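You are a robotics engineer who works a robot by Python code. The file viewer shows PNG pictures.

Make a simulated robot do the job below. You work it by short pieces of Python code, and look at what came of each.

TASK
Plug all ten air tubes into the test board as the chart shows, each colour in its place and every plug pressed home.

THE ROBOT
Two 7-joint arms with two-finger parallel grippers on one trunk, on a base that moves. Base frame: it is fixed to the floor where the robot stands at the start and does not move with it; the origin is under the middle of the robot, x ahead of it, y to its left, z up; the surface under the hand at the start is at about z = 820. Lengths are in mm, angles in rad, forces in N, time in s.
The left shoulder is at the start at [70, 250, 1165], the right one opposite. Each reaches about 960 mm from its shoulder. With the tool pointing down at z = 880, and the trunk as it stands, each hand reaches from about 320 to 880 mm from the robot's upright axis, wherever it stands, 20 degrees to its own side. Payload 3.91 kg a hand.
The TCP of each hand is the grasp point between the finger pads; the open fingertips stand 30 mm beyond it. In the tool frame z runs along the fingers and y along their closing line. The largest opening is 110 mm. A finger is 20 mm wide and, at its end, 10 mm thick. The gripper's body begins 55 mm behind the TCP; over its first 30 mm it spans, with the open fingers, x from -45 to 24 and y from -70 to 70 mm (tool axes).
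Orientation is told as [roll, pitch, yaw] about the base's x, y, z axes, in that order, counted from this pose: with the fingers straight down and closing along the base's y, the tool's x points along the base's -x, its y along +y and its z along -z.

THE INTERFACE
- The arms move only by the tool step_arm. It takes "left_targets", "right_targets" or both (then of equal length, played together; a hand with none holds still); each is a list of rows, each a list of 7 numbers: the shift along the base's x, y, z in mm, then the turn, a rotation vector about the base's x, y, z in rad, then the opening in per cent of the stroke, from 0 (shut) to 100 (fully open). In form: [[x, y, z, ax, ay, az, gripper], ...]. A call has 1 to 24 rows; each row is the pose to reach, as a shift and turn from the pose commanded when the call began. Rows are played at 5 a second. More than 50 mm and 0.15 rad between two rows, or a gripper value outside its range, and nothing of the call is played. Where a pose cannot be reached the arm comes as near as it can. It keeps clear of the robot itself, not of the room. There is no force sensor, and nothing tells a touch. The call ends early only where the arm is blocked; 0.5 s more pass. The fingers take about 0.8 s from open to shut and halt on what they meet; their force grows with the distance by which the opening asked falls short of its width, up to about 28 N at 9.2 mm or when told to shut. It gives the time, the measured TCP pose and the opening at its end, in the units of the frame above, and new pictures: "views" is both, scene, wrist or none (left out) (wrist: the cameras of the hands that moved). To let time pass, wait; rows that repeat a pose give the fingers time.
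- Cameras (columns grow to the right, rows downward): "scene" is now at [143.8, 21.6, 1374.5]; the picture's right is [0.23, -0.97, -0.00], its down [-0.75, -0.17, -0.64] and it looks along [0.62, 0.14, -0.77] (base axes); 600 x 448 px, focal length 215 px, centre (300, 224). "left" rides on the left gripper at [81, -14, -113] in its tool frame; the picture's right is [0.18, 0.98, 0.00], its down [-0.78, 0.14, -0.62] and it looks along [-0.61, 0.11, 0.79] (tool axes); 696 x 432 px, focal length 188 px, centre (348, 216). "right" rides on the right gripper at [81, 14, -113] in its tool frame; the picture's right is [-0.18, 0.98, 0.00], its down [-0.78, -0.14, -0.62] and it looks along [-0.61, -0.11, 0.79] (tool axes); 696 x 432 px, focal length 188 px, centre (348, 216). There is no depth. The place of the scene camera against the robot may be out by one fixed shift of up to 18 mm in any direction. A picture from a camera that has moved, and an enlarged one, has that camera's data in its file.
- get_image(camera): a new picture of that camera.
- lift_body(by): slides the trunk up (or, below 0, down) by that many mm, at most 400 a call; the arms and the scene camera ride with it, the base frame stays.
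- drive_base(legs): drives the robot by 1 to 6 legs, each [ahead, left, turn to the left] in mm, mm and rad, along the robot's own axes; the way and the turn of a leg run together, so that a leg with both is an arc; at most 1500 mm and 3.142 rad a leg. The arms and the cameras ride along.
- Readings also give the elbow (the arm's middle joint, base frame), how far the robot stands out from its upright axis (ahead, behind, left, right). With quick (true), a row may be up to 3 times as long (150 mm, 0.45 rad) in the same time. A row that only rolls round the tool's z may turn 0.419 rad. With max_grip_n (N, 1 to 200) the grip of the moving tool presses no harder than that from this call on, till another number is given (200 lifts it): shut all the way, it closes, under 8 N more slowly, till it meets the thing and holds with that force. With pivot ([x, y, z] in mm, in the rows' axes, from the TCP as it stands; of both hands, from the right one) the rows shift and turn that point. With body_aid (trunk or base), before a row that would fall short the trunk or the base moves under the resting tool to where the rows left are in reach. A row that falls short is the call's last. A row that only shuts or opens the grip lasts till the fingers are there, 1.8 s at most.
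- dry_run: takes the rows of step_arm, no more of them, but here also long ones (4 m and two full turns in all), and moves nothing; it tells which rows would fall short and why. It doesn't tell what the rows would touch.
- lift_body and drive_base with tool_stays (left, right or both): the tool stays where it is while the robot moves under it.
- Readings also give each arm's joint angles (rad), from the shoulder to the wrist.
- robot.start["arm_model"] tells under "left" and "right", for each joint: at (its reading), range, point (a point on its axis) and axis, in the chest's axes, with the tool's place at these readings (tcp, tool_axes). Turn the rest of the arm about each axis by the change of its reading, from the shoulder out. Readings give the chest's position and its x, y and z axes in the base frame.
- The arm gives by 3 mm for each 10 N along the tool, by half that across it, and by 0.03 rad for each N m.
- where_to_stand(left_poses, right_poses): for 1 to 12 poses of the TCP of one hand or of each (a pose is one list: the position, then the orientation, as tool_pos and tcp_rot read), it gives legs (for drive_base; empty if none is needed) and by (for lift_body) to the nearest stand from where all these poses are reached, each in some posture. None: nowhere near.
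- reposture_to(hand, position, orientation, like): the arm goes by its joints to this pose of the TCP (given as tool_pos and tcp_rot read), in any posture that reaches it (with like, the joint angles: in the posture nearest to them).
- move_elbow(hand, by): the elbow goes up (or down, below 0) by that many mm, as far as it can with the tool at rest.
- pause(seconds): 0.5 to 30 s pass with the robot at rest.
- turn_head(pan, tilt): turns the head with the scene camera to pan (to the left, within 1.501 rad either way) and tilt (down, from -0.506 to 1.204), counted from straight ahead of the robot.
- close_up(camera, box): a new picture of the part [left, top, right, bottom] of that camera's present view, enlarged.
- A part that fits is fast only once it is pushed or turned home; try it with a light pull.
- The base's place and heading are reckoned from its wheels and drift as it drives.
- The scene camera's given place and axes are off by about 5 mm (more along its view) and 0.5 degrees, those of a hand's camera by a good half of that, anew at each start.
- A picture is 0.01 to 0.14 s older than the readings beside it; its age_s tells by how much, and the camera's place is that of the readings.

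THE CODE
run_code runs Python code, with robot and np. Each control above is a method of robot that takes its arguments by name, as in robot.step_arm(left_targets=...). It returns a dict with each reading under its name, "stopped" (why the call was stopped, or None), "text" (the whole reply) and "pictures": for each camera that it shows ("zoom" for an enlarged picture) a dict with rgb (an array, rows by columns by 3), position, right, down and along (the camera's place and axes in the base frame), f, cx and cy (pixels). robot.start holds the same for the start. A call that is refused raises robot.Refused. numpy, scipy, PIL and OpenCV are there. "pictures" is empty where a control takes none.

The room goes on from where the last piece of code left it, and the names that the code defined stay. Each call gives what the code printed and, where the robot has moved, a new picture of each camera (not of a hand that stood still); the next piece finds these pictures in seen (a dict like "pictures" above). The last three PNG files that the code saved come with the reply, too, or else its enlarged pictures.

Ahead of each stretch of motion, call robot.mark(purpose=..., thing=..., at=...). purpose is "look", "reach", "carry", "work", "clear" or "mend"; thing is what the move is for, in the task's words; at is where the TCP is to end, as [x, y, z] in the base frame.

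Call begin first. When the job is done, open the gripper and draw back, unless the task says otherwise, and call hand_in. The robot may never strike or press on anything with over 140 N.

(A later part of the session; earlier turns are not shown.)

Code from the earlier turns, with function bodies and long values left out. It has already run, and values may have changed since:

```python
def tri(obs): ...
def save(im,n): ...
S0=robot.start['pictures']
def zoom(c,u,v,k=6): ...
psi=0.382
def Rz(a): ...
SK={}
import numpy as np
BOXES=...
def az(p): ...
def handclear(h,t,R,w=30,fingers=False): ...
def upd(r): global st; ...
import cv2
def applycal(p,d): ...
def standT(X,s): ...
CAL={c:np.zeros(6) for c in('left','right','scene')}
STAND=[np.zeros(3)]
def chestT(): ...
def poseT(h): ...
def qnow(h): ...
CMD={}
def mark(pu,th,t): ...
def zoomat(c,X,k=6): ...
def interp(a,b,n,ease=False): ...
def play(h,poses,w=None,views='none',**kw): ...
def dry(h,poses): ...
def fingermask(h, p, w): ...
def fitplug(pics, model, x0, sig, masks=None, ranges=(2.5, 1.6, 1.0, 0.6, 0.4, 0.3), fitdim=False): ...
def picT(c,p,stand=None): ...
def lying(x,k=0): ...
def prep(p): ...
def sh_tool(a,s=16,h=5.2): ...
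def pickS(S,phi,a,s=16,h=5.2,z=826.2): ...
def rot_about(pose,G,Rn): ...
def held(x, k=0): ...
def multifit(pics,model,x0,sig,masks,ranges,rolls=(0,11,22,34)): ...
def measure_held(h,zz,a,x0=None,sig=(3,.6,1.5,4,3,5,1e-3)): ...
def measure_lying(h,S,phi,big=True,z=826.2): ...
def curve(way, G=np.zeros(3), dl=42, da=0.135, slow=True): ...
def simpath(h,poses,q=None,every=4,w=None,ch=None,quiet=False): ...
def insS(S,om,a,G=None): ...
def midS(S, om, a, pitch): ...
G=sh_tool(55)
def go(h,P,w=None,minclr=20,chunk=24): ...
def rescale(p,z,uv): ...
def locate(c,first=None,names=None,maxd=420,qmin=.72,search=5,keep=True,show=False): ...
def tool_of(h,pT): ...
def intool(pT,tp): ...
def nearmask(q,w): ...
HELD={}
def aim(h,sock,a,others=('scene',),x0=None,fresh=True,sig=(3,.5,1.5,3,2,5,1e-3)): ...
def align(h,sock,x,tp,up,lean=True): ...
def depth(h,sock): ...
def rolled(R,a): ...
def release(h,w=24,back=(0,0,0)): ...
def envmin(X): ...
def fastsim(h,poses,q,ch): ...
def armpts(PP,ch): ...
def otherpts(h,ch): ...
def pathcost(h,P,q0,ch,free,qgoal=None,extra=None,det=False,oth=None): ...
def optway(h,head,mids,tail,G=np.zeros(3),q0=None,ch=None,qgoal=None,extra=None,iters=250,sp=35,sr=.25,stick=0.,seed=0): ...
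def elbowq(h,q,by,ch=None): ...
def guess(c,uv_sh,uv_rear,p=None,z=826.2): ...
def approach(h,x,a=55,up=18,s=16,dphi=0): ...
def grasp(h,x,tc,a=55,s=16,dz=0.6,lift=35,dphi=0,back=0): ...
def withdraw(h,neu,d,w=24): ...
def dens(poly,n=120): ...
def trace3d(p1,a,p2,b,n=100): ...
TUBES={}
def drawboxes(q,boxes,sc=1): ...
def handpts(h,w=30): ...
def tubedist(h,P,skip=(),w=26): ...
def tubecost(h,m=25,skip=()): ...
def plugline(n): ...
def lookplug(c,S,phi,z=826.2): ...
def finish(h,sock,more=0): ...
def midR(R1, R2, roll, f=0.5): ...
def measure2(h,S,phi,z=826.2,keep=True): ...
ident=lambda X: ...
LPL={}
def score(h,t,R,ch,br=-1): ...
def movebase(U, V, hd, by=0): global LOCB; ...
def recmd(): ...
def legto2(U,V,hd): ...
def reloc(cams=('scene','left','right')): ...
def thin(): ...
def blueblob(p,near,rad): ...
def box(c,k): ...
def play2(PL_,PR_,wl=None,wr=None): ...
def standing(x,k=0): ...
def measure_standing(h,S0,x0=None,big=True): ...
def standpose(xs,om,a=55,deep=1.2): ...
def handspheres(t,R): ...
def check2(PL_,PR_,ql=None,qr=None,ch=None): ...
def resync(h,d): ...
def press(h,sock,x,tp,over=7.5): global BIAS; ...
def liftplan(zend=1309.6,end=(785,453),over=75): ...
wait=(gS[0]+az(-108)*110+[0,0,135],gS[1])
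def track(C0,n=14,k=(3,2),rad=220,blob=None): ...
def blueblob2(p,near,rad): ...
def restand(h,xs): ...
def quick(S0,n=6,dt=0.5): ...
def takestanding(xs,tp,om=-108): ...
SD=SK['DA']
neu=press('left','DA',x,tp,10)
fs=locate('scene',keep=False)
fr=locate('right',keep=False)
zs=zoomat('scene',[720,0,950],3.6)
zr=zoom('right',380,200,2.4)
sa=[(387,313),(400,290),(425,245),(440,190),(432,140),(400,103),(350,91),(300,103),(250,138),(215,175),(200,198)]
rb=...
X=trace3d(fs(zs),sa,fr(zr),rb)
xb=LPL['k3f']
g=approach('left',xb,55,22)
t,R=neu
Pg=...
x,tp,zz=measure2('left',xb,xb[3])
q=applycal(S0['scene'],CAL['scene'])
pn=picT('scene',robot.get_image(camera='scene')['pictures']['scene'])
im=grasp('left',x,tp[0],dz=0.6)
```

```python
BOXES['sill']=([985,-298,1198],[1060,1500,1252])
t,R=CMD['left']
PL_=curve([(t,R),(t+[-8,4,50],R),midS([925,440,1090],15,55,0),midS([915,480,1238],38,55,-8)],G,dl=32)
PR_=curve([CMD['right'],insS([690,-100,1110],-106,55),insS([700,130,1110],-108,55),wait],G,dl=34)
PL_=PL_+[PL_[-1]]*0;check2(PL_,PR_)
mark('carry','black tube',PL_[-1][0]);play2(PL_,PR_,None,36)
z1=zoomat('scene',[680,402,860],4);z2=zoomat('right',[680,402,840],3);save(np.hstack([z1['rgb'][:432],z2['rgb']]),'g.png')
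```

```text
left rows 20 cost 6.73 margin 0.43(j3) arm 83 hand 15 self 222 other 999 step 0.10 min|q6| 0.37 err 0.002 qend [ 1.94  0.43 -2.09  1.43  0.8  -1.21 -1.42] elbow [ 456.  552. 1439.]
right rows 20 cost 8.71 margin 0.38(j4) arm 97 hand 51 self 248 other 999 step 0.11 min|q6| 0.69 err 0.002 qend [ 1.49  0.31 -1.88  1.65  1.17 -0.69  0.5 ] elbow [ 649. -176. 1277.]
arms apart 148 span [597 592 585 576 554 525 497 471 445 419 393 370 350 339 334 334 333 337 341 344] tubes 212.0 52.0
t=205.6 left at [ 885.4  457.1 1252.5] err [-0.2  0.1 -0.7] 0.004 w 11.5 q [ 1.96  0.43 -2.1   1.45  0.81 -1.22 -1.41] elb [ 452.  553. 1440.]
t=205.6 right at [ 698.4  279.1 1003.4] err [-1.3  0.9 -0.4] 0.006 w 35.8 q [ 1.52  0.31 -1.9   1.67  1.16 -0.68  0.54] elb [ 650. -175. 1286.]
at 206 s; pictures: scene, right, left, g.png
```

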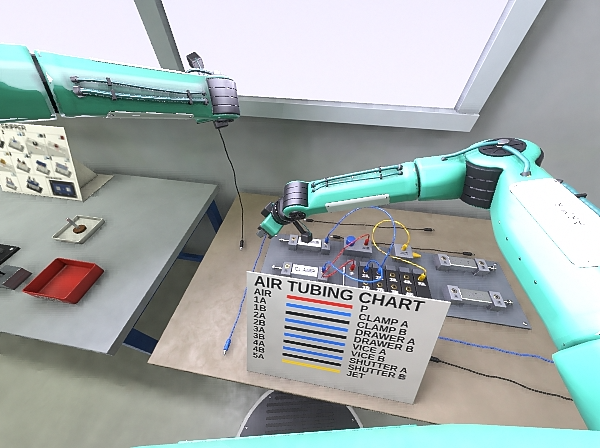

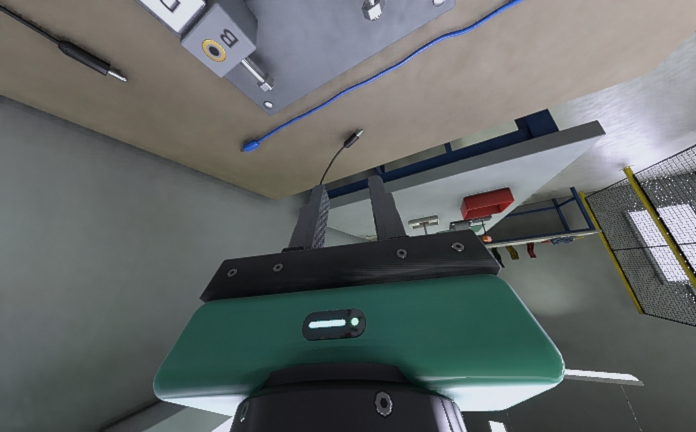

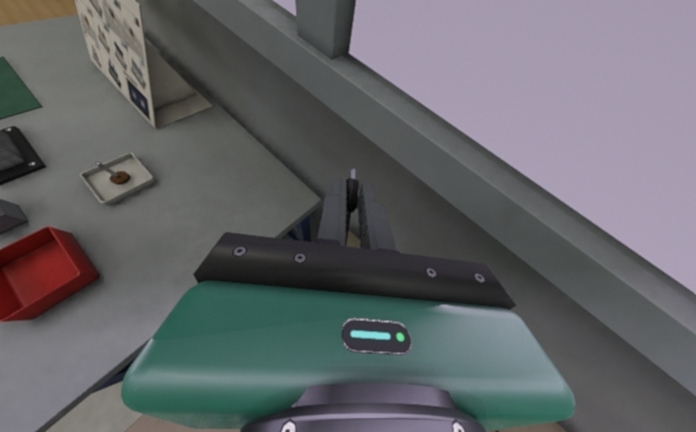

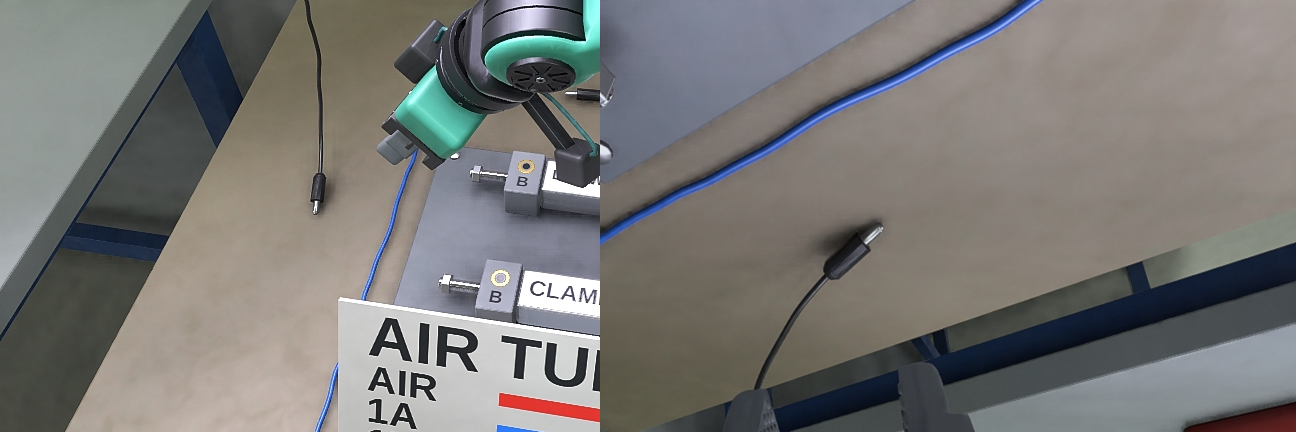

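```python
X,res=tri([(picT('scene',z1),np.array([315,213.])),(picT('right',z2),np.array([282,226.]))]);print(X,res)
def standup(X,z=1306):
    b=midS([X[0]+45+8,X[1]+51,z],50,55,-10);a=midS([X[0]+45+30,X[1]+51+4,z-14],49,55,-10)
    return curve([CMD['left'],a],G,dl=26)+interp(a,b,5,True)
PL_=standup(X);pathcost('left',PL_,qnow('left'),chestT(),(PL_[0][0],PL_[-1][0]),det=True);go('left',PL_)
upd(robot.pause(seconds=0.5))
z1=zoomat('scene',[X[0],X[1],850],6);z2=zoomat('right',[X[0],X[1],845],5);save(np.hstack([z1['rgb'][:432],z2['rgb']]),'g.png')
```

```text
[717.  409.  822.7] [array([-0., -0.]), array([ 0. , -0.1])]
rows 12 cost 2.79 margin 0.36(j6) arm 201 hand 71 self 248 other 999 step 0.08 min|q6| 1.24 err 0.003 qend [ 2.15  0.51 -2.07  1.84  0.93 -1.64 -1.21] elbow [ 406.  573. 1499.]
t=210.4 left at [ 745.7  432.4 1319.6] err [ 0.   1.4 -0.2] 0.002 w 11.5 q [ 2.15  0.51 -2.06  1.85  0.93 -1.66 -1.2 ] elb [ 403.  575. 1501.] 
   predicted [ 2.15  0.51 -2.07  1.84  0.93 -1.64 -1.21]
at 211 s; pictures: scene, left, g.png
```

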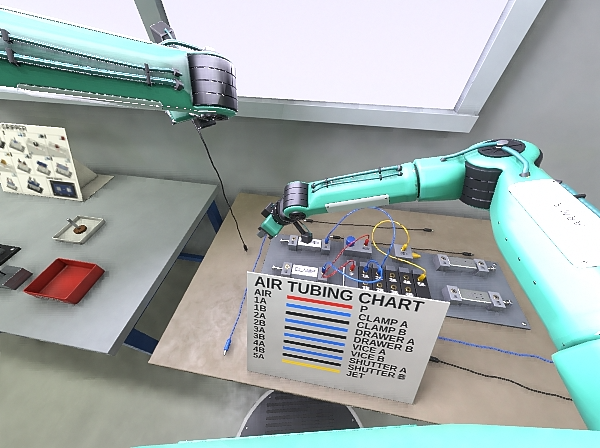

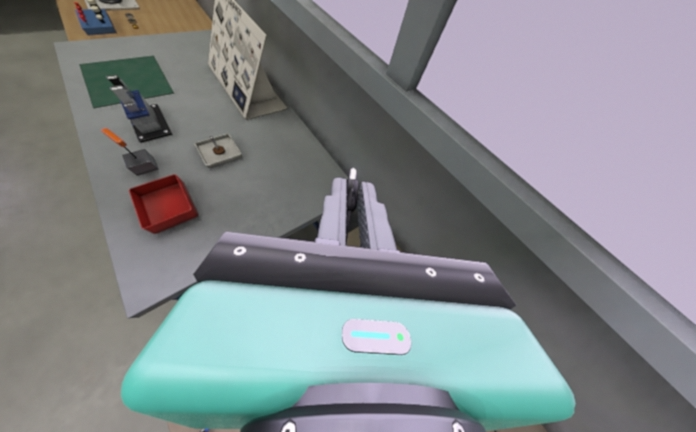

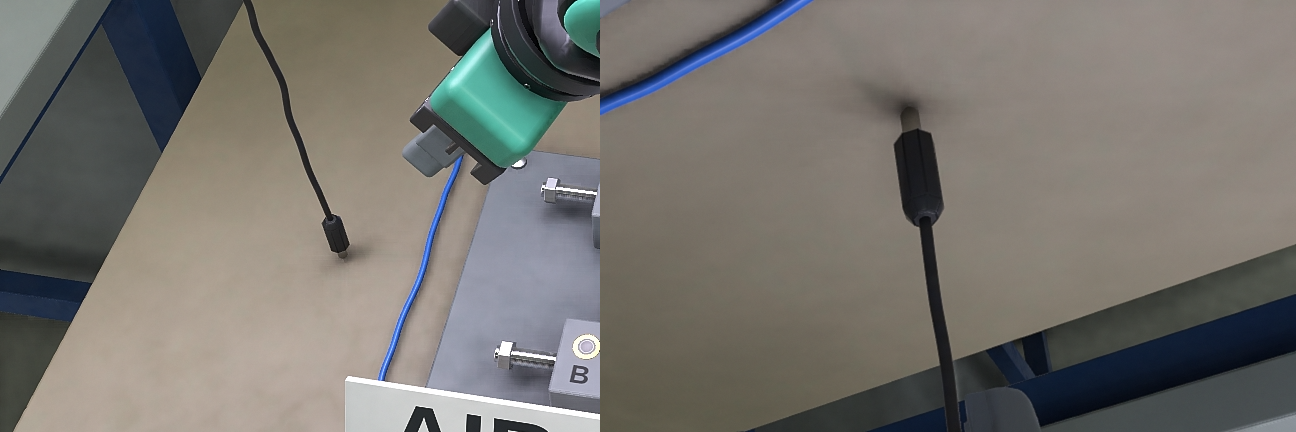

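```python
def standfit(a_tip,a_rear,b_tip,b_rear):
    p1,p2=picT('scene',z1),picT('right',z2);T,_=tri([(p1,np.array(a_tip,float)),(p2,np.array(b_tip,float))]);B,_=tri([(p1,np.array(a_rear,float)),(p2,np.array(b_rear,float))])
    u=(T-B)/np.linalg.norm(T-B);S=T-u*13.3;print(T,B);return [S[0],S[1],S[2],np.degrees(np.arctan(u[0]/-u[2])),np.degrees(np.arctan(u[1]/-u[2])),10]
x0=standfit((344,258),(330,216),(309,108),(325,218))
xs,tp=measure_standing('right',np.array(x0[:3]),x0)
upd(robot.pause(seconds=0.5))
xs,tp=measure_standing('right',xs[:3],xs)
```

```text
[717.5 387.  818.2] [718.5 387.9 860.2]
scene sockets ['3A', '4A', '2B', '3B', '4B', 'CB', 'DB', 'SA', 'SB', 'VA', 'VB'] corr [ 0.38 -0.47  0.46 -0.19  0.87 -0.01] res [0.3 0.2 0.3 0.2 0.1 0.1 0.1 0.3 0.4 0.4 0.1]
right sockets ['DB'] corr [-0.09 -0.54 -0.53  0.94 -0.44  0.27] res [0.]
standing [717.49 385.57 832.96   0.6   -0.07  40.44] [0.07 0.05] 1.17 true-cmd [ 0.5  0.7 -0.6]
scene sockets ['3A', '4A', '2B', '3B', '4B', 'CB', 'DB', 'SA', 'SB', 'VA', 'VB'] corr [ 0.41 -0.47  0.48 -0.18  0.87  0.01] res [0.3 0.2 0.3 0.2 0.1 0.2 0.1 0.3 0.4 0.4 0.1]
right sockets ['DB'] corr [-0.1  -0.53 -0.54  0.94 -0.45  0.26] res [0.]
standing [717.47 385.54 833.     0.56  -0.04  40.39] [0.1  0.04] 1.16 true-cmd [ 0.5  0.6 -0.6]
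at 211 s; pictures: scene, fit.png
```

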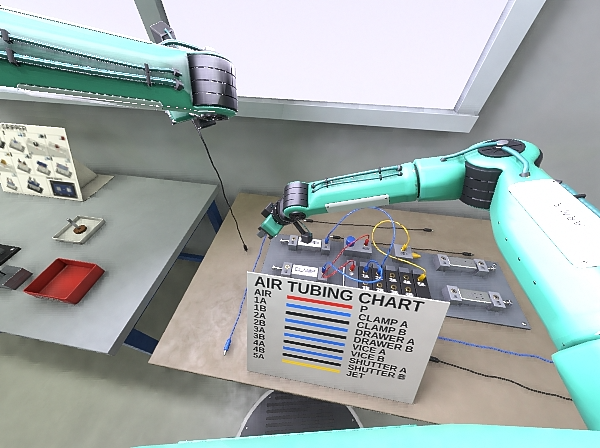

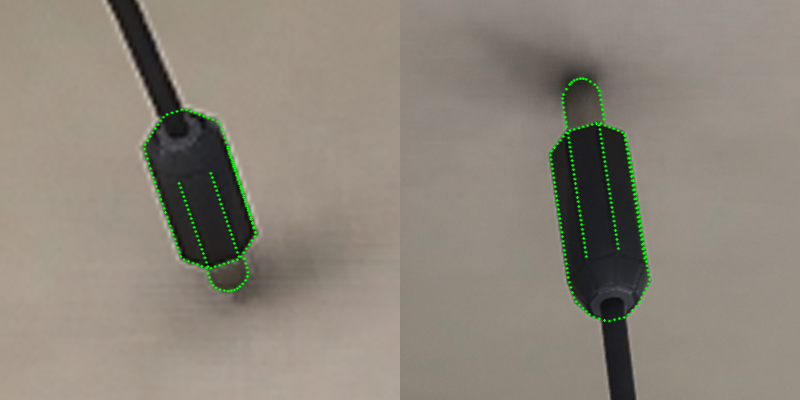

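```python
def takestanding2(xs,tp,om):
    tg,Rg,n_,u_=standpose(xs,om);tg=tg-(tp[0]-CMD['right'][0])*.4-(poseT('right')[0]-CMD['right'][0])*.4+[0,0,.4]
    P=curve([CMD['right'],(tg+n_*35-u_*22,Rg),(tg,Rg)],dl=30);pathcost('right',P,qnow('right'),chestT(),(P[0][0],P[-1][0]),det=True);print(handclear('right',tg,Rg),tubedist('right',P).min());return P
P=takestanding2(xs,tp,-100)
q,w_=simpath('right',P,quiet=True);assert w_[0]>40
mark('reach','black tube',P[-1][0]);go('right',P,np.linspace(36,28,len(P)))
xs2,tp=restand('right',xs);tg,Rg,n_,u_=standpose(xs2,-100);d=tg-tp[0];print('to go: along',d@u_,'normal',d@n_,'side',d@Rg[:,1])
```

```text
rows 8 cost 2.63 margin 0.42(j2) arm 54 hand 16 self 192 other 999 step 0.11 min|q6| 0.49 err 0.003 qend [ 1.28  0.02 -1.95  1.14  1.42 -0.5   0.04] elbow [ 622.  -63. 1192.]
(37.5, 'cam:clamp') 57.44939151112408
t=213.6 right at [715.8 365.4 868.7] err [ 1.8 -0.9  0.1] 0.004 w 28.2 q [ 1.29  0.03 -1.96  1.16  1.41 -0.49  0.06] elb [ 621.  -67. 1197.] 
   predicted [ 1.28  0.02 -1.95  1.14  1.42 -0.5   0.04]
right sockets [] corr [0. 0. 0. 0. 0. 0.] res 
standing [716.54 381.78 833.19  -0.08  -1.47  -5.  ] [0.04] 0.72 true-cmd [ 1.1  0.  -1.8] reading-cmd [ 1.8 -0.9  0.1]
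to go: along -1.6559684305753268 normal 2.6876225867190424 side 1.3448474399924224
at 214 s; pictures: scene, right, fit.png
```

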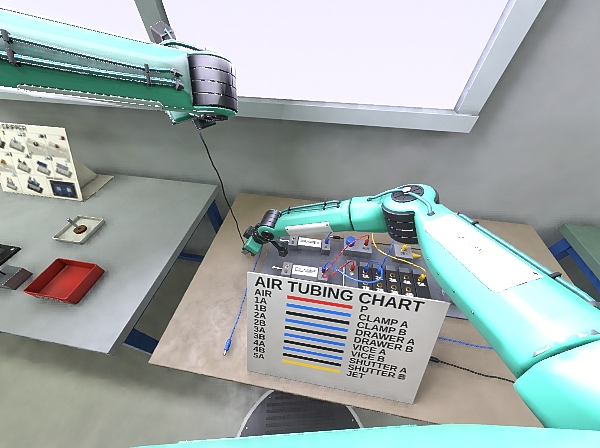

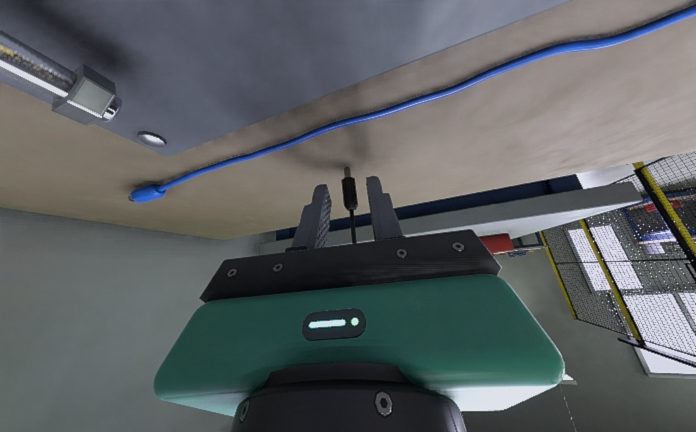

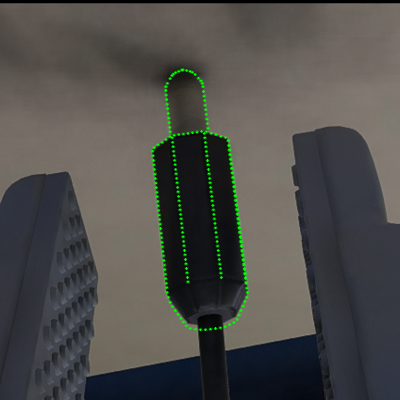

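```python
t,R=CMD['right'];t=t+R[:,1]*1.2;play('right',[(t,R),(t,R)],[28,0])
zg=zoom('right',348,195);xh,im=measure_held('right',zg,55,[0,0,1.5,55,0,0,55],(3,.6,.8,1.5,3,5,1e-3));HELD['right']=xh;save(im,'fit.png')
SB1=SK['1B'];hov=insS(SB1+[0,0,23],-97,55)
PR_=curve([(t,R),(t+[0,-5,70],R),insS([700,240,1050],-100,55),insS([680,30,1095],-100,55),insS([645,-115,1030],-97,55),insS([632,-112,905],-97,55),hov],G,dl=44)
PL_=curve([CMD['left'],midS([760,430,1275],65,55,30),midS([710,300,1220],85,55,75),insS([670,165,1130],90,55)],G,dl=32,da=.11)
print(len(PL_),len(PR_));check2(PL_,PR_);print(tubedist('right',PR_).round())
```

```text
t=214.3 right at [712.2 366.9 869.8] err [-0.6  0.4  1.2] 0.005 w 11.8 q [ 1.29  0.02 -1.96  1.16  1.41 -0.49  0.07] elb [ 621.  -67. 1197.] 
held [ 0.93  0.34  2.02 52.32  0.7  -2.21 55.  ] [0.07] 0.65
22 22
left rows 22 cost 5.69 margin 0.31(j6) arm 218 hand 124 self 249 other 999 step 0.10 min|q6| 1.05 err 0.003 qend [ 1.62  0.54 -1.61  1.74  1.98 -1.05 -0.69] elbow [ 450.  592. 1327.]
right rows 22 cost 12.17 margin 0.35(j4) arm 61 hand 9 self 197 other 999 step 0.15 min|q6| 0.43 err 0.002 qend [ 1.45  1.13 -2.13  2.04  1.46 -0.43 -0.42] elbow [ 503. -465. 1281.]
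arms apart 155 span [424 390 350 317 293 279 275 282 295 311 329 348 369 392 414 433 427 417 410 382 345 324] tubes 165.0 3.0
[ 92. 104. 119. 123. 120. 112. 110. 115. 127. 125. 112. 110. 118.  94.  74.  66.  42.  38.  33.  20.  16.   3.]
at 214 s; pictures: scene, right, fit.png
```

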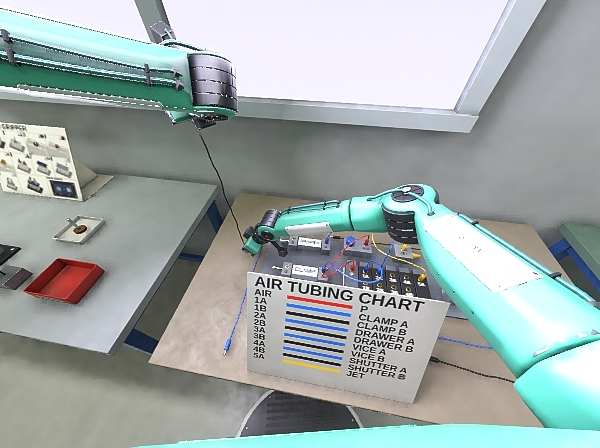

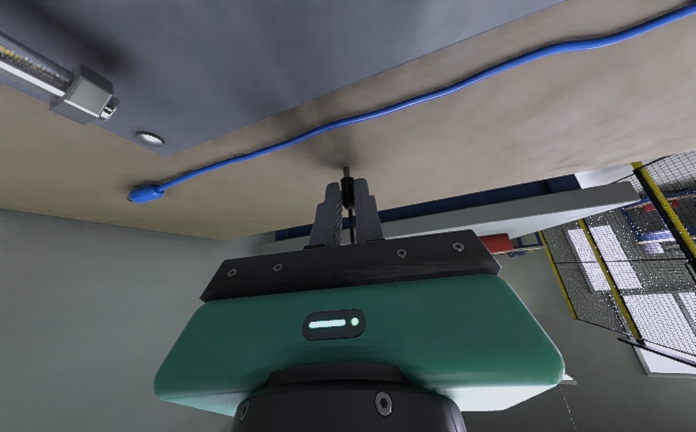

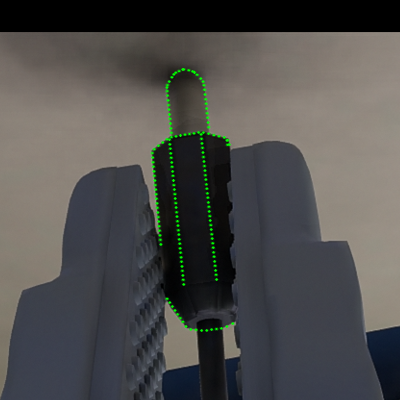

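```python
PL_=curve([CMD['left'],midS([760,420,1275],65,55,30),midS([710,290,1220],85,55,75),insS([670,140,1125],90,55)],G,dl=38,da=.13)
PR_=[CMD['right']]*2+PR_;print(len(PL_),len(PR_));check2(PL_,PR_)
print(dry('left',PL_),dry('right',PR_))
mark('carry','black tube',insS(SB1,-97,55)[0]);play2(PL_,PR_)
x,tp,im,zr=aim('right','1B',55,others=('scene','left'));save(im,'fit.png');z_=zoomat('scene',[680,30,980],2.8);save(z_['rgb'],'g.png')
```

```text
19 24
left rows 24 cost 6.13 margin 0.30(j6) arm 209 hand 117 self 249 other 999 step 0.11 min|q6| 1.03 err 0.002 qend [ 1.61  0.49 -1.61  1.73  1.95 -1.03 -0.64] elbow [ 463.  576. 1325.]
right rows 24 cost 12.58 margin 0.35(j4) arm 54 hand 9 self 192 other 999 step 0.15 min|q6| 0.43 err 0.002 qend [ 1.45  1.13 -2.13  2.04  1.46 -0.43 -0.42] elbow [ 503. -465. 1281.]
arms apart 158 span [443 442 420 385 342 305 276 254 239 232 230 233 238 239 242 248 256 273 283 303 327 330 314 305] tubes 149.0 3.0
every row is in reach every row is in reach
t=220.3 left at [ 670.6  159.4 1158.4] err [ 0.6 -0.8 -1.4] 0.003 w 11.5 q [ 1.61  0.49 -1.61  1.75  1.95 -1.03 -0.64] elb [ 463.  577. 1324.]
t=220.3 right at [633.4 -68.3 924.1] err [0.5 0.2 1.2] 0.002 w 11.8 q [ 1.43  1.15 -2.1   2.06  1.44 -0.45 -0.41] elb [ 499. -468. 1275.]
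right sockets ['3A', '1B', '3B'] corr [ 0.64  0.31 -0.74  0.15  0.09 -0.02] res [0.2 0.  0.2]
scene sockets ['2B', 'CB', 'DB', 'VA', 'VB'] corr [ 0.35 -0.13  0.38  0.26  0.96 -0.04] res [0.4 0.1 0.2 0.2 0.2]
left sockets ['4A', '1B'] corr [ 0.39  0.1  -0.46 -1.34  1.34  0.7 ] res [0.3 0.2]
held [ 0.78  0.29  1.77 54.9   0.42 42.77 55.  ] [0.07 0.31 0.25] 1.04
tip-socket [ 0.36 -1.29  9.03] lean deg [-0.35 -0.04] true-cmd [0.89 0.44 0.6 ] [ 0.11 -1.32 -0.89]
at 220 s; pictures: scene, right, left, fit.png, g.png
```

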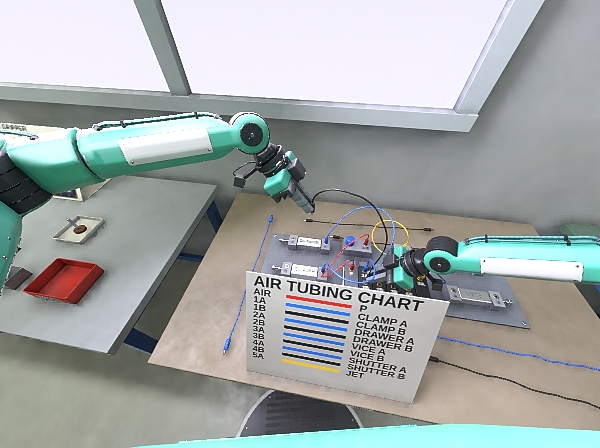

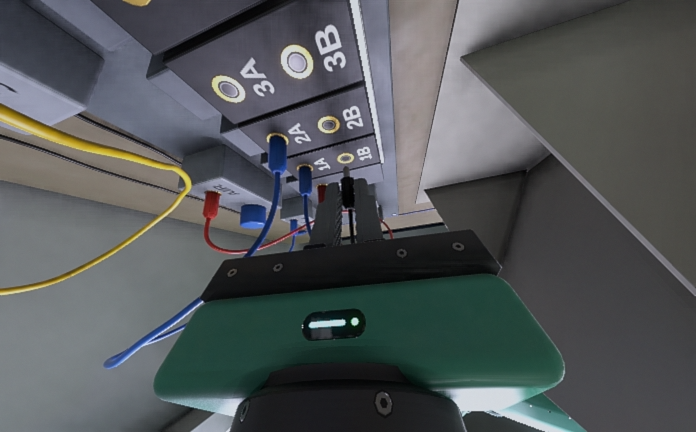

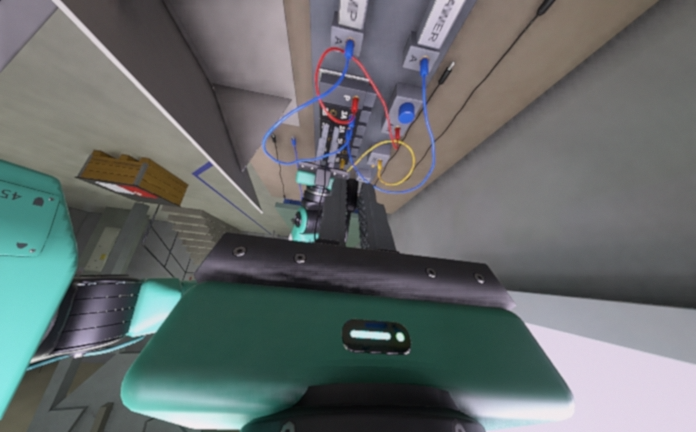

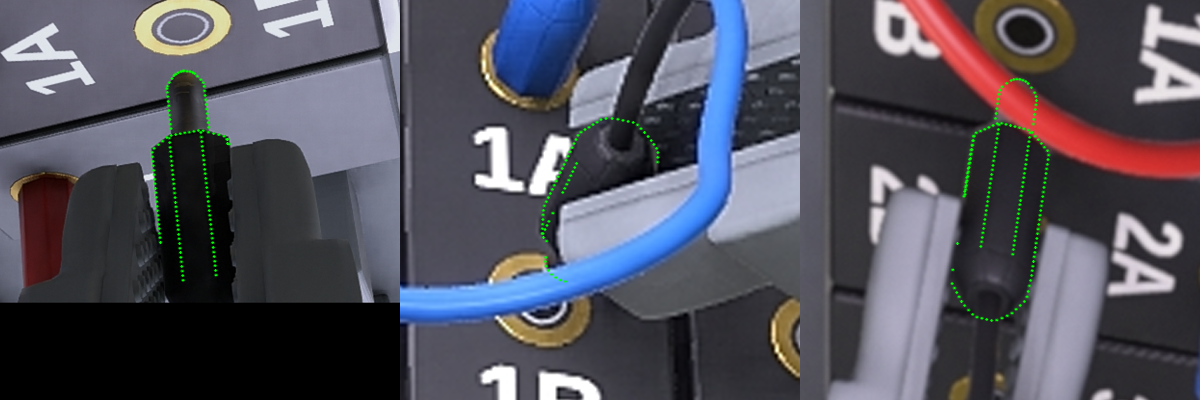

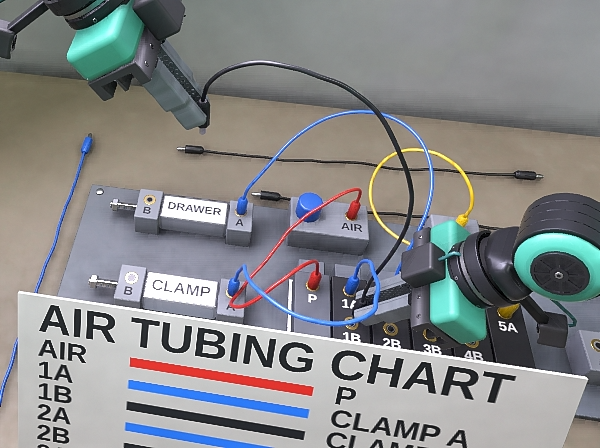

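```python
mark('work','black tube',insS(SB1,-97,55)[0]);neu=press('right','1B',x,tp,8.5)
```

```text
t=222.0 right at [632.9 -66.7 900.2] err [0.6 0.5 8.6] 0.013 w 11.8 q [ 1.4   1.12 -2.13  2.01  1.42 -0.38 -0.41] elb [ 505. -460. 1270.] 
right sockets ['3A', '2B', '3B'] corr [ 0.99 -0.49 -0.    0.09  0.41  0.79] res [0.1 0.1 0. ]
  shoulder-socket (by hand pose) [-0.11  0.08 -0.27] true-cmd [0.71 0.16 8.64]
t=222.6 right at [633.1 -66.3 900.4] err [ 0.8  1.  -1. ] 0.005 w 11.8 q [ 1.41  1.12 -2.13  2.02  1.41 -0.39 -0.4 ] elb [ 505. -460. 1270.] 
right sockets ['3A', '2B', '3B'] corr [-0.37 -1.09  0.12 -0.21  0.18 -0.67] res [0.4 0.3 0.5]
  shoulder-socket (by hand pose) [-0.13  0.09 -0.34] true-cmd [ 0.94  0.43 -1.11]
pull moved it -0.07
at 223 s; pictures: scene, right, g.png
```

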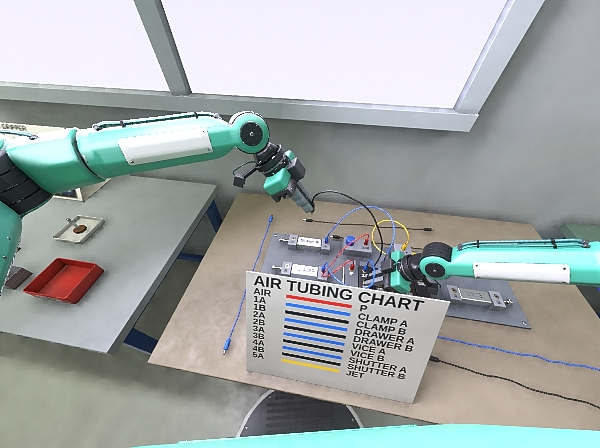

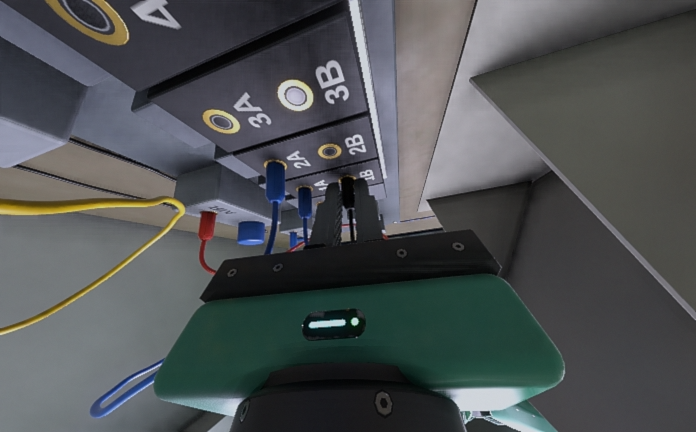

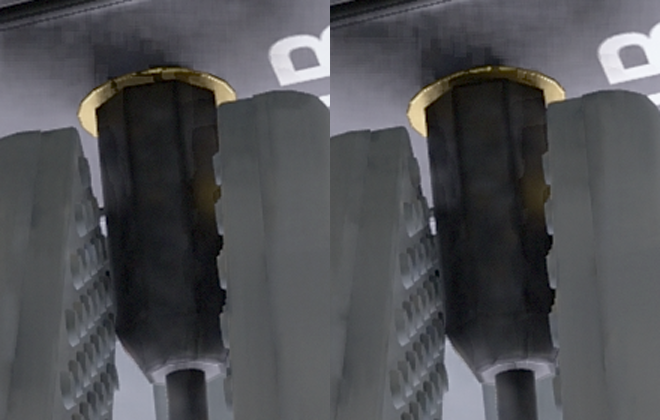

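```python
p=robot.get_image(camera='scene')['pictures']['scene'];save(cv2.resize(p['rgb'],None,fx=2,fy=2,interpolation=cv2.INTER_CUBIC),'a.png')
print(neu[0],CMD['right'][0],CMD['left'][0],HELD,TUBES.keys(),BOXES.keys())
t,R=neu
Pw=curve([(t,R),(t+[-3,-65,20],R),(t+[0,-110,130],R)])
print(tubedist('right',Pw).round(0));pathcost('right',Pw,qnow('right'),chestT(),(t,Pw[-1][0]),det=True)
G=sh_tool(55)
PLc=curve([CMD['left'],insS(SK['CB']+[0,0,70],90,55),insS(SK['CB']+[0,0,21],90,55)],G)
print(tubedist('left',PLc).round(0));pathcost('left',PLc,qnow('left'),chestT(),(PLc[0][0],PLc[-1][0]),det=True)
```

```text
[632.3 -67.2 899.6] [632.3 -67.2 901.4] [ 670.   160.2 1159.8] {'right': array([ 0.8,  0.3,  1.8, 54.9,  0.4, 42.8, 55. ]), 'left': array([ 0. , -0.2, -0.6, 57.9,  0.6, 29.4, 55. ])} dict_keys(['yel', 'red', 'b1', 'b2']) dict_keys(['table', 'board', 'valve', 'clamp', 'drawer', 'rodc', 'rodd', 'vice', 'shutter', 'rodv', 'rods', 'air', 'knob', 'jet', 'nozzle', 'wall', 'chartbase', 'sill'])
[11. 20. 35. 54. 65. 71. 75.]
rows 7 cost 4.50 margin 0.39(j4) arm 65 hand -11 self 321 other 999 step 0.15 min|q6| 0.39 err 0.003 qend [ 1.64  1.52 -2.02  2.13  1.84 -0.78 -0.85] elbow [ 374. -537. 1304.]
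[142. 132. 123. 108.  94.  84.  83.  85.]
rows 8 cost 3.54 margin 0.75(j4) arm 108 hand 25 self 274 other 999 step 0.06 min|q6| 0.81 err 0.003 qend [ 1.26  0.59 -1.75  1.63  1.8  -0.81 -0.95] elbow [ 420.  602. 1204.]
at 223 s; pictures: a.png
```

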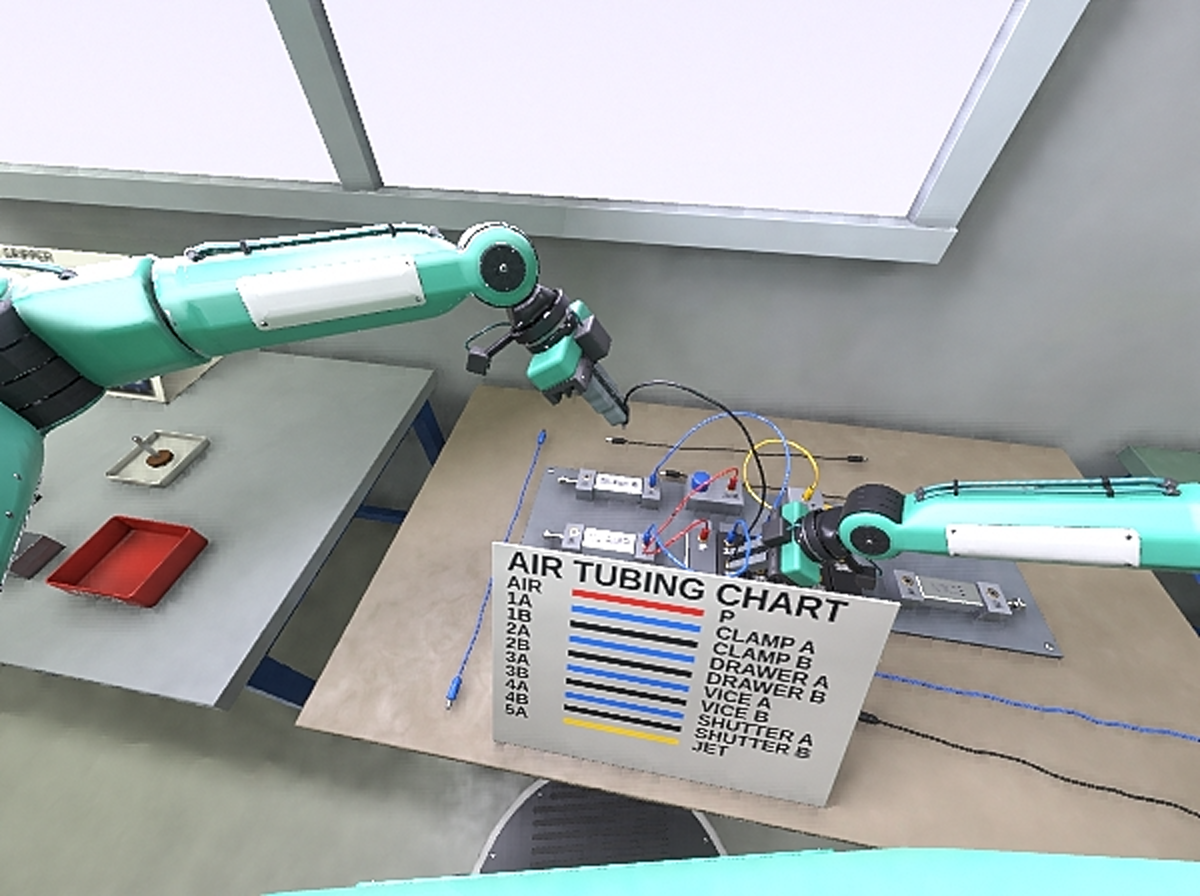

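```python
mark('clear','black tube in 1B',Pw[-1][0])
play('right',[(t,R),(t,R)]+Pw,[0,24]+[24]*len(Pw))
mark('carry','black tube to CLAMP B',PLc[-1][0])
go('left',PLc)
x,tp,im,zr=aim('left','CB',55,others=('scene',),x0=[0,0,0,55,0,0,55]);save(im,'f_left.png');save(zr['rgb'],'o_left.png')
```

```text
t=225.0 right at [ 632.2 -177.7 1030.5] err [-0.1 -0.4  0.9] 0.005 w 23.7 q [ 1.55  1.52 -1.93  2.13  1.83 -0.78 -0.85] elb [ 373. -537. 1307.] 
t=227.1 left at [651.4 232.7 923. ] err [-0.6  0.7  0.3] 0.004 w 11.5 q [ 1.26  0.59 -1.76  1.64  1.79 -0.8  -0.95] elb [ 420.  606. 1208.] 
   predicted [ 1.26  0.58 -1.76  1.62  1.8  -0.8  -0.96]
left sockets ['CB', 'DB'] corr [ 1.67 -0.28 -0.2   0.27  1.2   1.86] res [0.2 0.1]
scene sockets ['3A', '4A', '2B', '3B', '4B', 'DB', 'SA', 'VA', 'VB'] corr [ 0.35 -0.4   0.47 -0.09  0.89 -0.06] res [0.1 0.  0.3 0.1 0.2 0.1 0.5 0.1 0.1]
held [ 0.06  0.07 -0.62 56.77 -0.52 25.75 55.  ] [0.11 0.15] 0.9
tip-socket [ 0.61 -0.46  6.74] lean deg [-0.34 -1.94] true-cmd [ 0.53  0.74 -0.48] [-2.94 -3.14 -0.6 ]
at 227 s; pictures: scene, right, left, f_left.png, o_left.png
```

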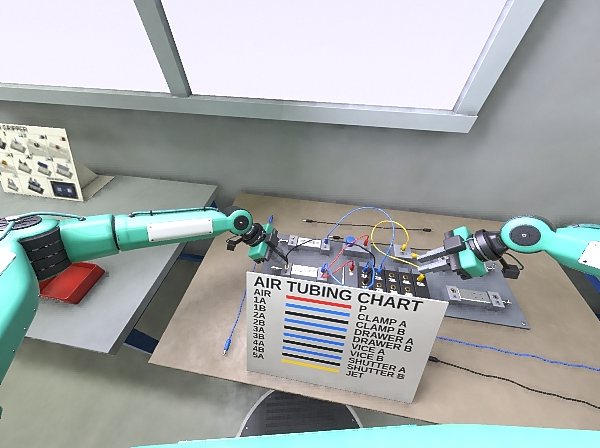

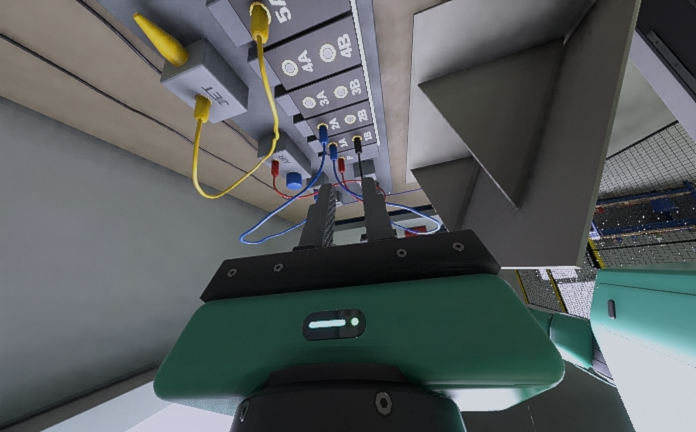

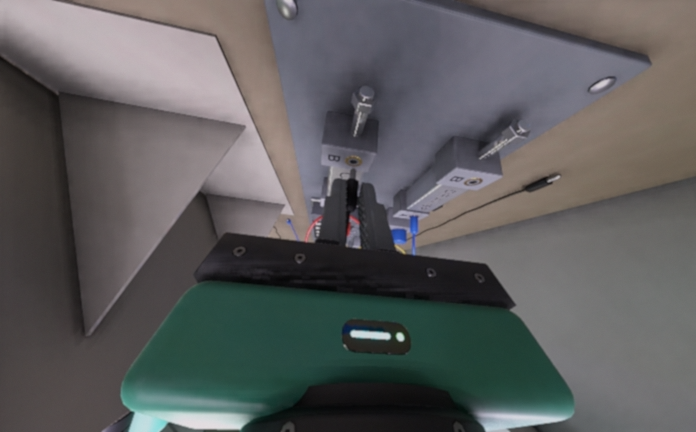

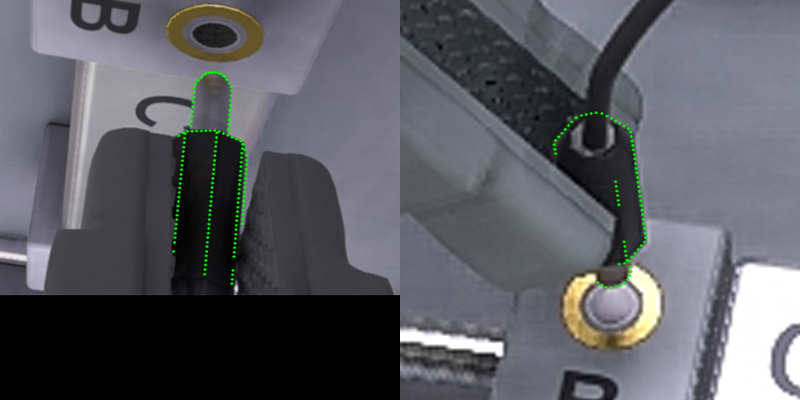

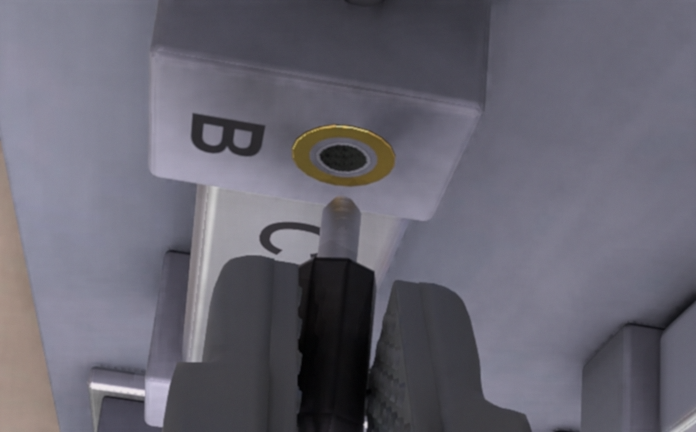

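```python
mark('work','press black plug into CLAMP B',CMD['left'][0]-[0,0,21])
neuL=press('left','CB',x,tp,10)
```

```text
t=228.7 left at [652.2 233.5 902.4] err [1.  2.3 9.7] 0.013 w 11.7 q [ 1.23  0.57 -1.76  1.6   1.76 -0.78 -0.96] elb [ 419.  600. 1195.] 
left sockets ['DB'] corr [ 0.19  0.58 -0.09 -0.64  0.28  0.44] res [0.]
  shoulder-socket (by hand pose) [-0.04  0.35 -0.33] true-cmd [0.46 1.28 9.01]
t=229.6 left at [652.4 233.  902.5] err [ 1.3  1.7 -1.5] 0.004 w 11.8 q [ 1.26  0.57 -1.79  1.62  1.76 -0.78 -0.93] elb [ 425.  600. 1204.] 
left sockets ['DB'] corr [ 1.05 -0.15 -0.7   0.23  1.66 -0.02] res [0.1]
  shoulder-socket (by hand pose) [ 0.11 -0.02 -0.86] true-cmd [ 0.8   0.35 -2.48]
pull moved it -0.53
at 230 s; pictures: scene, left, g.png
```

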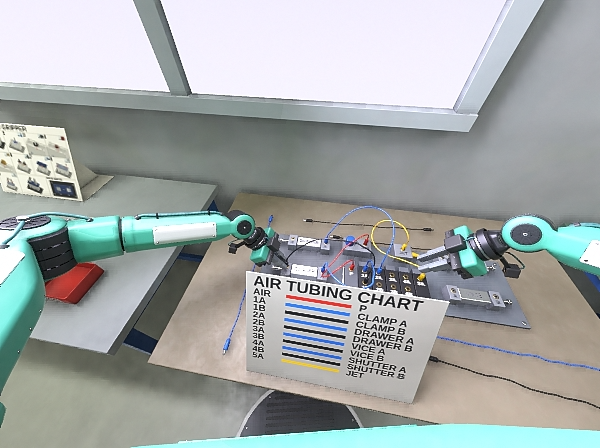

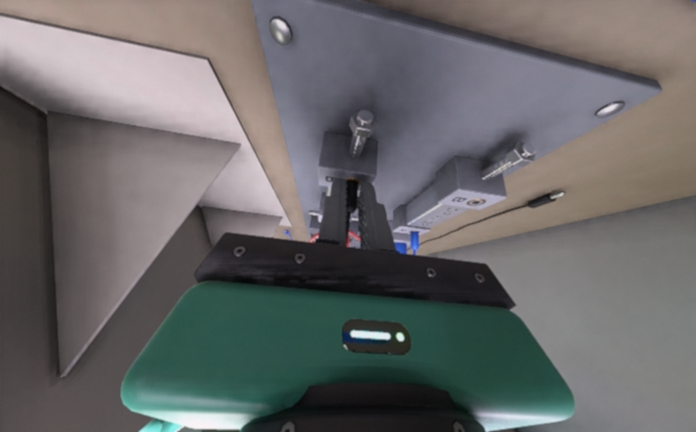

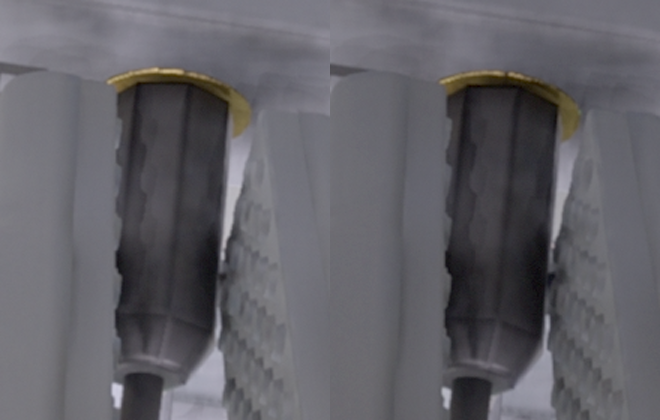

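View /workdir/runs/start0/lib4.py

```text
     1	
     2	def orthon(M):
     3	    u,_,v=np.linalg.svd(M);return u@v
     4	MOUNT={}
     5	for h,sg in(('left',-1),('right',1)):
     6	    MOUNT[h]=(np.array([81,14.4*sg,-113.]),orthon(np.array([[-0.178*sg,0.984,0],[-0.776,-0.1405*sg,-0.615],[-0.605,-0.1095*sg,0.7885]])))
     7	def tcp_from_pic(h,p):
     8	    c,Rc,*_=cam(p);m,Rm=MOUNT[h];R=orthon(Rc).T@Rm;return c-R@m,R
     9	def applycal(p,d):
    10	    c,Rc,*_=cam(p);Rc=orthon(Rc);q=dict(p);q['position']=c+d[:3]@Rc;R2=Rot.from_rotvec(d[3:6]).as_matrix().T@Rc
    11	    q['right'],q['down'],q['along']=R2;return q
    12	def toolpic(h,p,d=None):
    13	    q=dict(p);q['position']=MOUNT[h][0];q['right'],q['down'],q['along']=MOUNT[h][1];return applycal(q,CAL[h] if d is None else d)
    14	def standB(X,s): return (np.asarray(X)+[s[0],s[1],0])@Rz(psi+s[2]).T
    15	def standT(X,s): return np.asarray(X)@Rz(psi+s[2])-[s[0],s[1],0]
    16	def bundle(pn=(0.3,0.0008),verbose=True):
    17	    names=list(SK);ns=max(o[3] for o in OBS)+1;no=len(OBS)
    18	    def unpack(x):
    19	        i=0;cal={}
    20	        for c in('left','right','scene'): cal[c]=x[i:i+6]*[1,1,1,1e-3,1e-3,1e-3];i+=6
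    21	        sh=x[i:i+3];i+=3;S=x[i:i+3*ns].reshape(ns,3)*[1,1,1e-3];i+=3*ns;K=x[i:i+60].reshape(20,3);i+=60
    22	        pad=x[i:i+2];i+=2;N=x[i:i+6*no].reshape(no,6)*[1,1,1,1e-3,1e-3,1e-3];return cal,sh,S,K,pad,N
    23	    def res(x,det=False):
    24	        cal,sh,S,K,pad,N=unpack(x);out=[];dd=[]
    25	        for j,(c,p,s_,stand,o) in enumerate(OBS):
    26	            q=applycal(p,cal[c]+N[j])
    27	            if c=='scene': q['position']=q['position']+Rz(s_['robot x, y, heading'][2])@sh
    28	            if not o: dd.append(np.zeros((1,2)));continue
    29	            X=standB(K[[names.index(n) for n in o]],S[stand]);dep=(X-q['position'])@q['along']
    30	            e=(proj(q,X)-np.array(list(o.values())))*(dep/q['f'])[:,None];dd.append(e);out.append((e/(0.08+dep[:,None]*1.5e-4)).ravel())
    31	        fe=[]
    32	        for h,p,side,w,fc,bc,fl,bl in FOBS:
    33	            q=toolpic(h,p,cal[h]);y=side*(w/2+pad[0])
    34	            for uv,xx in((fc,10),(bc,-10)):
    35	                if uv is not None: fe+=list((proj(q,[xx,y,30+pad[1]])-uv)/2)
    36	            for uv,xx in((fl,10),(bl,-10)):
    37	                if uv is not None:
    38	                    a,b=proj(q,np.array([[xx,y,30],[xx,y,-20]]));d=(b-a)/np.linalg.norm(b-a);v=uv-a;fe.append((d[0]*v[1]-d[1]*v[0])/2.5)
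    39	        out.append(np.array(fe))
    40	        for c in cal: out.append(cal[c]/(np.array([5,5,7,.009,.009,.009])*(1 if c=='scene' else .55)))
    41	        out+=[sh/10,S[0]/[.01,.01,1e-5],(S[1:]/[20,20,.03]).ravel(),pad/[.6,.6],(N/([pn[0]]*3+[pn[1]]*3)).ravel(),(K[:10,2]-K[:10,2].mean())/.05,(K[10:,2]-K[:10,2].mean())/1.0]
    42	        if det:return dd,np.array(fe)
    43	        return np.concatenate(out)
    44	    x0=np.r_[np.zeros(21),(np.array((STAND+[STAND[-1]]*ns)[:ns])*[1,1,1e3]).ravel(),np.array([SK[n] for n in names]).ravel(),0,0,np.zeros(6*no)]
    45	    x0[:18]=np.concatenate([CAL[c]*[1,1,1,1e3,1e3,1e3] for c in('left','right','scene')])
    46	    r=least_squares(res,x0,loss='soft_l1',f_scale=2,max_nfev=25);cal,sh,S,K,pad,N=unpack(r.x);dd,fe=res(r.x,True)
    47	    CAL.update(cal);CAL['shift']=sh;CAL['pad']=pad;STAND[:]=list(S)
    48	    for n,k_ in zip(names,K):SK[n]=k_
    49	    if verbose:
    50	        f2=lambda v:np.array2string(np.array(v),precision=2)
    51	        for c in cal:print(c,f2(cal[c]*[1,1,1,1e3,1e3,1e3]))
    52	        print('shift',sh,'pad',f2(pad),'stands',f2(S*[1,1,1e3]),'cost',round(r.cost,1),'z',f2(K[:,2]))
    53	        print('rms mm',f2([np.sqrt((d**2).mean()) for d in dd]));print('fing',fe*2)
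    54	    return N
    55	def toB(X): return standB(X,STAND[-1])
    56	def toT(X): return standT(X,STAND[-1])
    57	def RTB(): return Rz(psi+STAND[-1][2])
    58	def calp(c,p):
    59	    q=applycal(p,CAL[c])
    60	    if c=='scene': q['position']=q['position']+Rz(st['robot x, y, heading'][2])@CAL['shift']
    61	    return q
    62	
```

View /workdir/runs/start0/lib3.py

```text
     1	
     2	from scipy.ndimage import map_coordinates
     3	_fr0=globals().get('_fr0',findring)
     4	def findring(p,C,search=10,s=6,rmax=8.6):
     5	    e1,e2=np.array([1.,0,0]),np.array([0,1.,0]);C=np.array(C,float)
     6	    im,ok,g=patch(p,C,e1,e2,11+search,s);f=cv2.GaussianBlur(im.astype(np.float32),(0,0),1.2)
     7	    gx=cv2.Sobel(f,-1,1,0);gy=cv2.Sobel(f,-1,0,1)
     8	    Jxx=(gx*gx).sum(-1);Jyy=(gy*gy).sum(-1);Jxy=(gx*gy).sum(-1);m=np.sqrt(Jxx+Jyy)+1e-3
     9	    k=np.arange(-int(9.5*s),int(9.5*s)+1)/s;kx,ky=np.meshgrid(k,k);r=np.hypot(kx,ky)+1e-6
    10	    w=((r>2.3)&(r<8.8))/r;c2=((kx*kx-ky*ky)/r/r*w).astype(np.float32);s2=(2*kx*ky/r/r*w).astype(np.float32)
    11	    cap=np.minimum(m,np.percentile(m,90))/m/m
    12	    sc=cv2.filter2D((Jxx-Jyy)*cap,-1,c2)+cv2.filter2D(2*Jxy*cap,-1,s2)
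    13	    gx_,gy_=np.meshgrid(g,g);sc[np.hypot(gx_,gy_)>search]=-1e9
    14	    j,i=np.unravel_index(sc.argmax(),sc.shape);C=C+g[i]*e1+g[j]*e2
    15	    im,ok,g=patch(p,C,e1,e2,12,s);f=cv2.GaussianBlur(im.astype(np.float32),(0,0),1.0)
    16	    rr=np.arange(2,rmax,.2)[:,None];th=np.linspace(0,2*np.pi,49)[None,:-1]
    17	    def samp(c):
    18	        co=[(c[1]+rr*np.sin(th)+12)*s-.5,(c[0]+rr*np.cos(th)+12)*s-.5]
    19	        return np.stack([map_coordinates(f[...,ch],co,order=1,mode='nearest') for ch in range(3)],-1)
    20	    def res(c):
    21	        v=samp(c);return (v-np.median(v,1,keepdims=True)).ravel()
    22	    c=least_squares(res,[1e-3,1e-3],loss='soft_l1',f_scale=10,diff_step=None,x_scale=1,jac=lambda c:np.stack([(res(c+d)-res(c-d))/.1 for d in np.eye(2)*.05],1),max_nfev=15).x
    23	    v=samp(c);q=1-((v-v.mean(1,keepdims=True))**2).sum()/(((v-v.mean((0,1)))**2).sum()+1e-6)
    24	    C=C+c[0]*e1+c[1]*e2;im,ok,g=patch(p,C,e1,e2,12,s)
    25	    return C,proj(p,C),(float(q) if ok else 0),im
    26	
```

View /workdir/runs/start0/lib7.py

```text
     1	
     2	def sh_tool(a,s=16,h=5.2): return tip_tool(D(a),s-12,h)
     3	def pickS(S,phi,a,s=16,h=5.2,z=826.2):
     4	    R=toolR(az(phi),[0,0,1],D(a));return np.array([S[0],S[1],z])-R@sh_tool(a,s,h),R
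     5	def measure_lying(h,S,phi,big=True,z=826.2):
     6	    zz=zoomat(h,np.array([S[0],S[1],z])-az(phi)*7);p=picT(h,zz);m=[fingermask(h,zz,GR[h])]
     7	    x,rms,im=fitplug([p],lying,[S[0],S[1],z,phi,0,22.5],[6,6,.01,8,.1,8],m,ranges=(4,3,2,1.2,.7,.5,.3) if big else (1.5,1,.7,.5,.3))
     8	    x2,rms2,_=fitplug([p],lying,x,[6,6,5,8,.1,8],m,ranges=(.6,.4,.3))
     9	    t,R=tcp_from_pic(h,zz);print('plug',f2(x),f2(rms),'free z',round(x2[2],1),'tcp(cam)',toT(t));return x,im,(toT(t),RTB().T@R),zz
    10	
```

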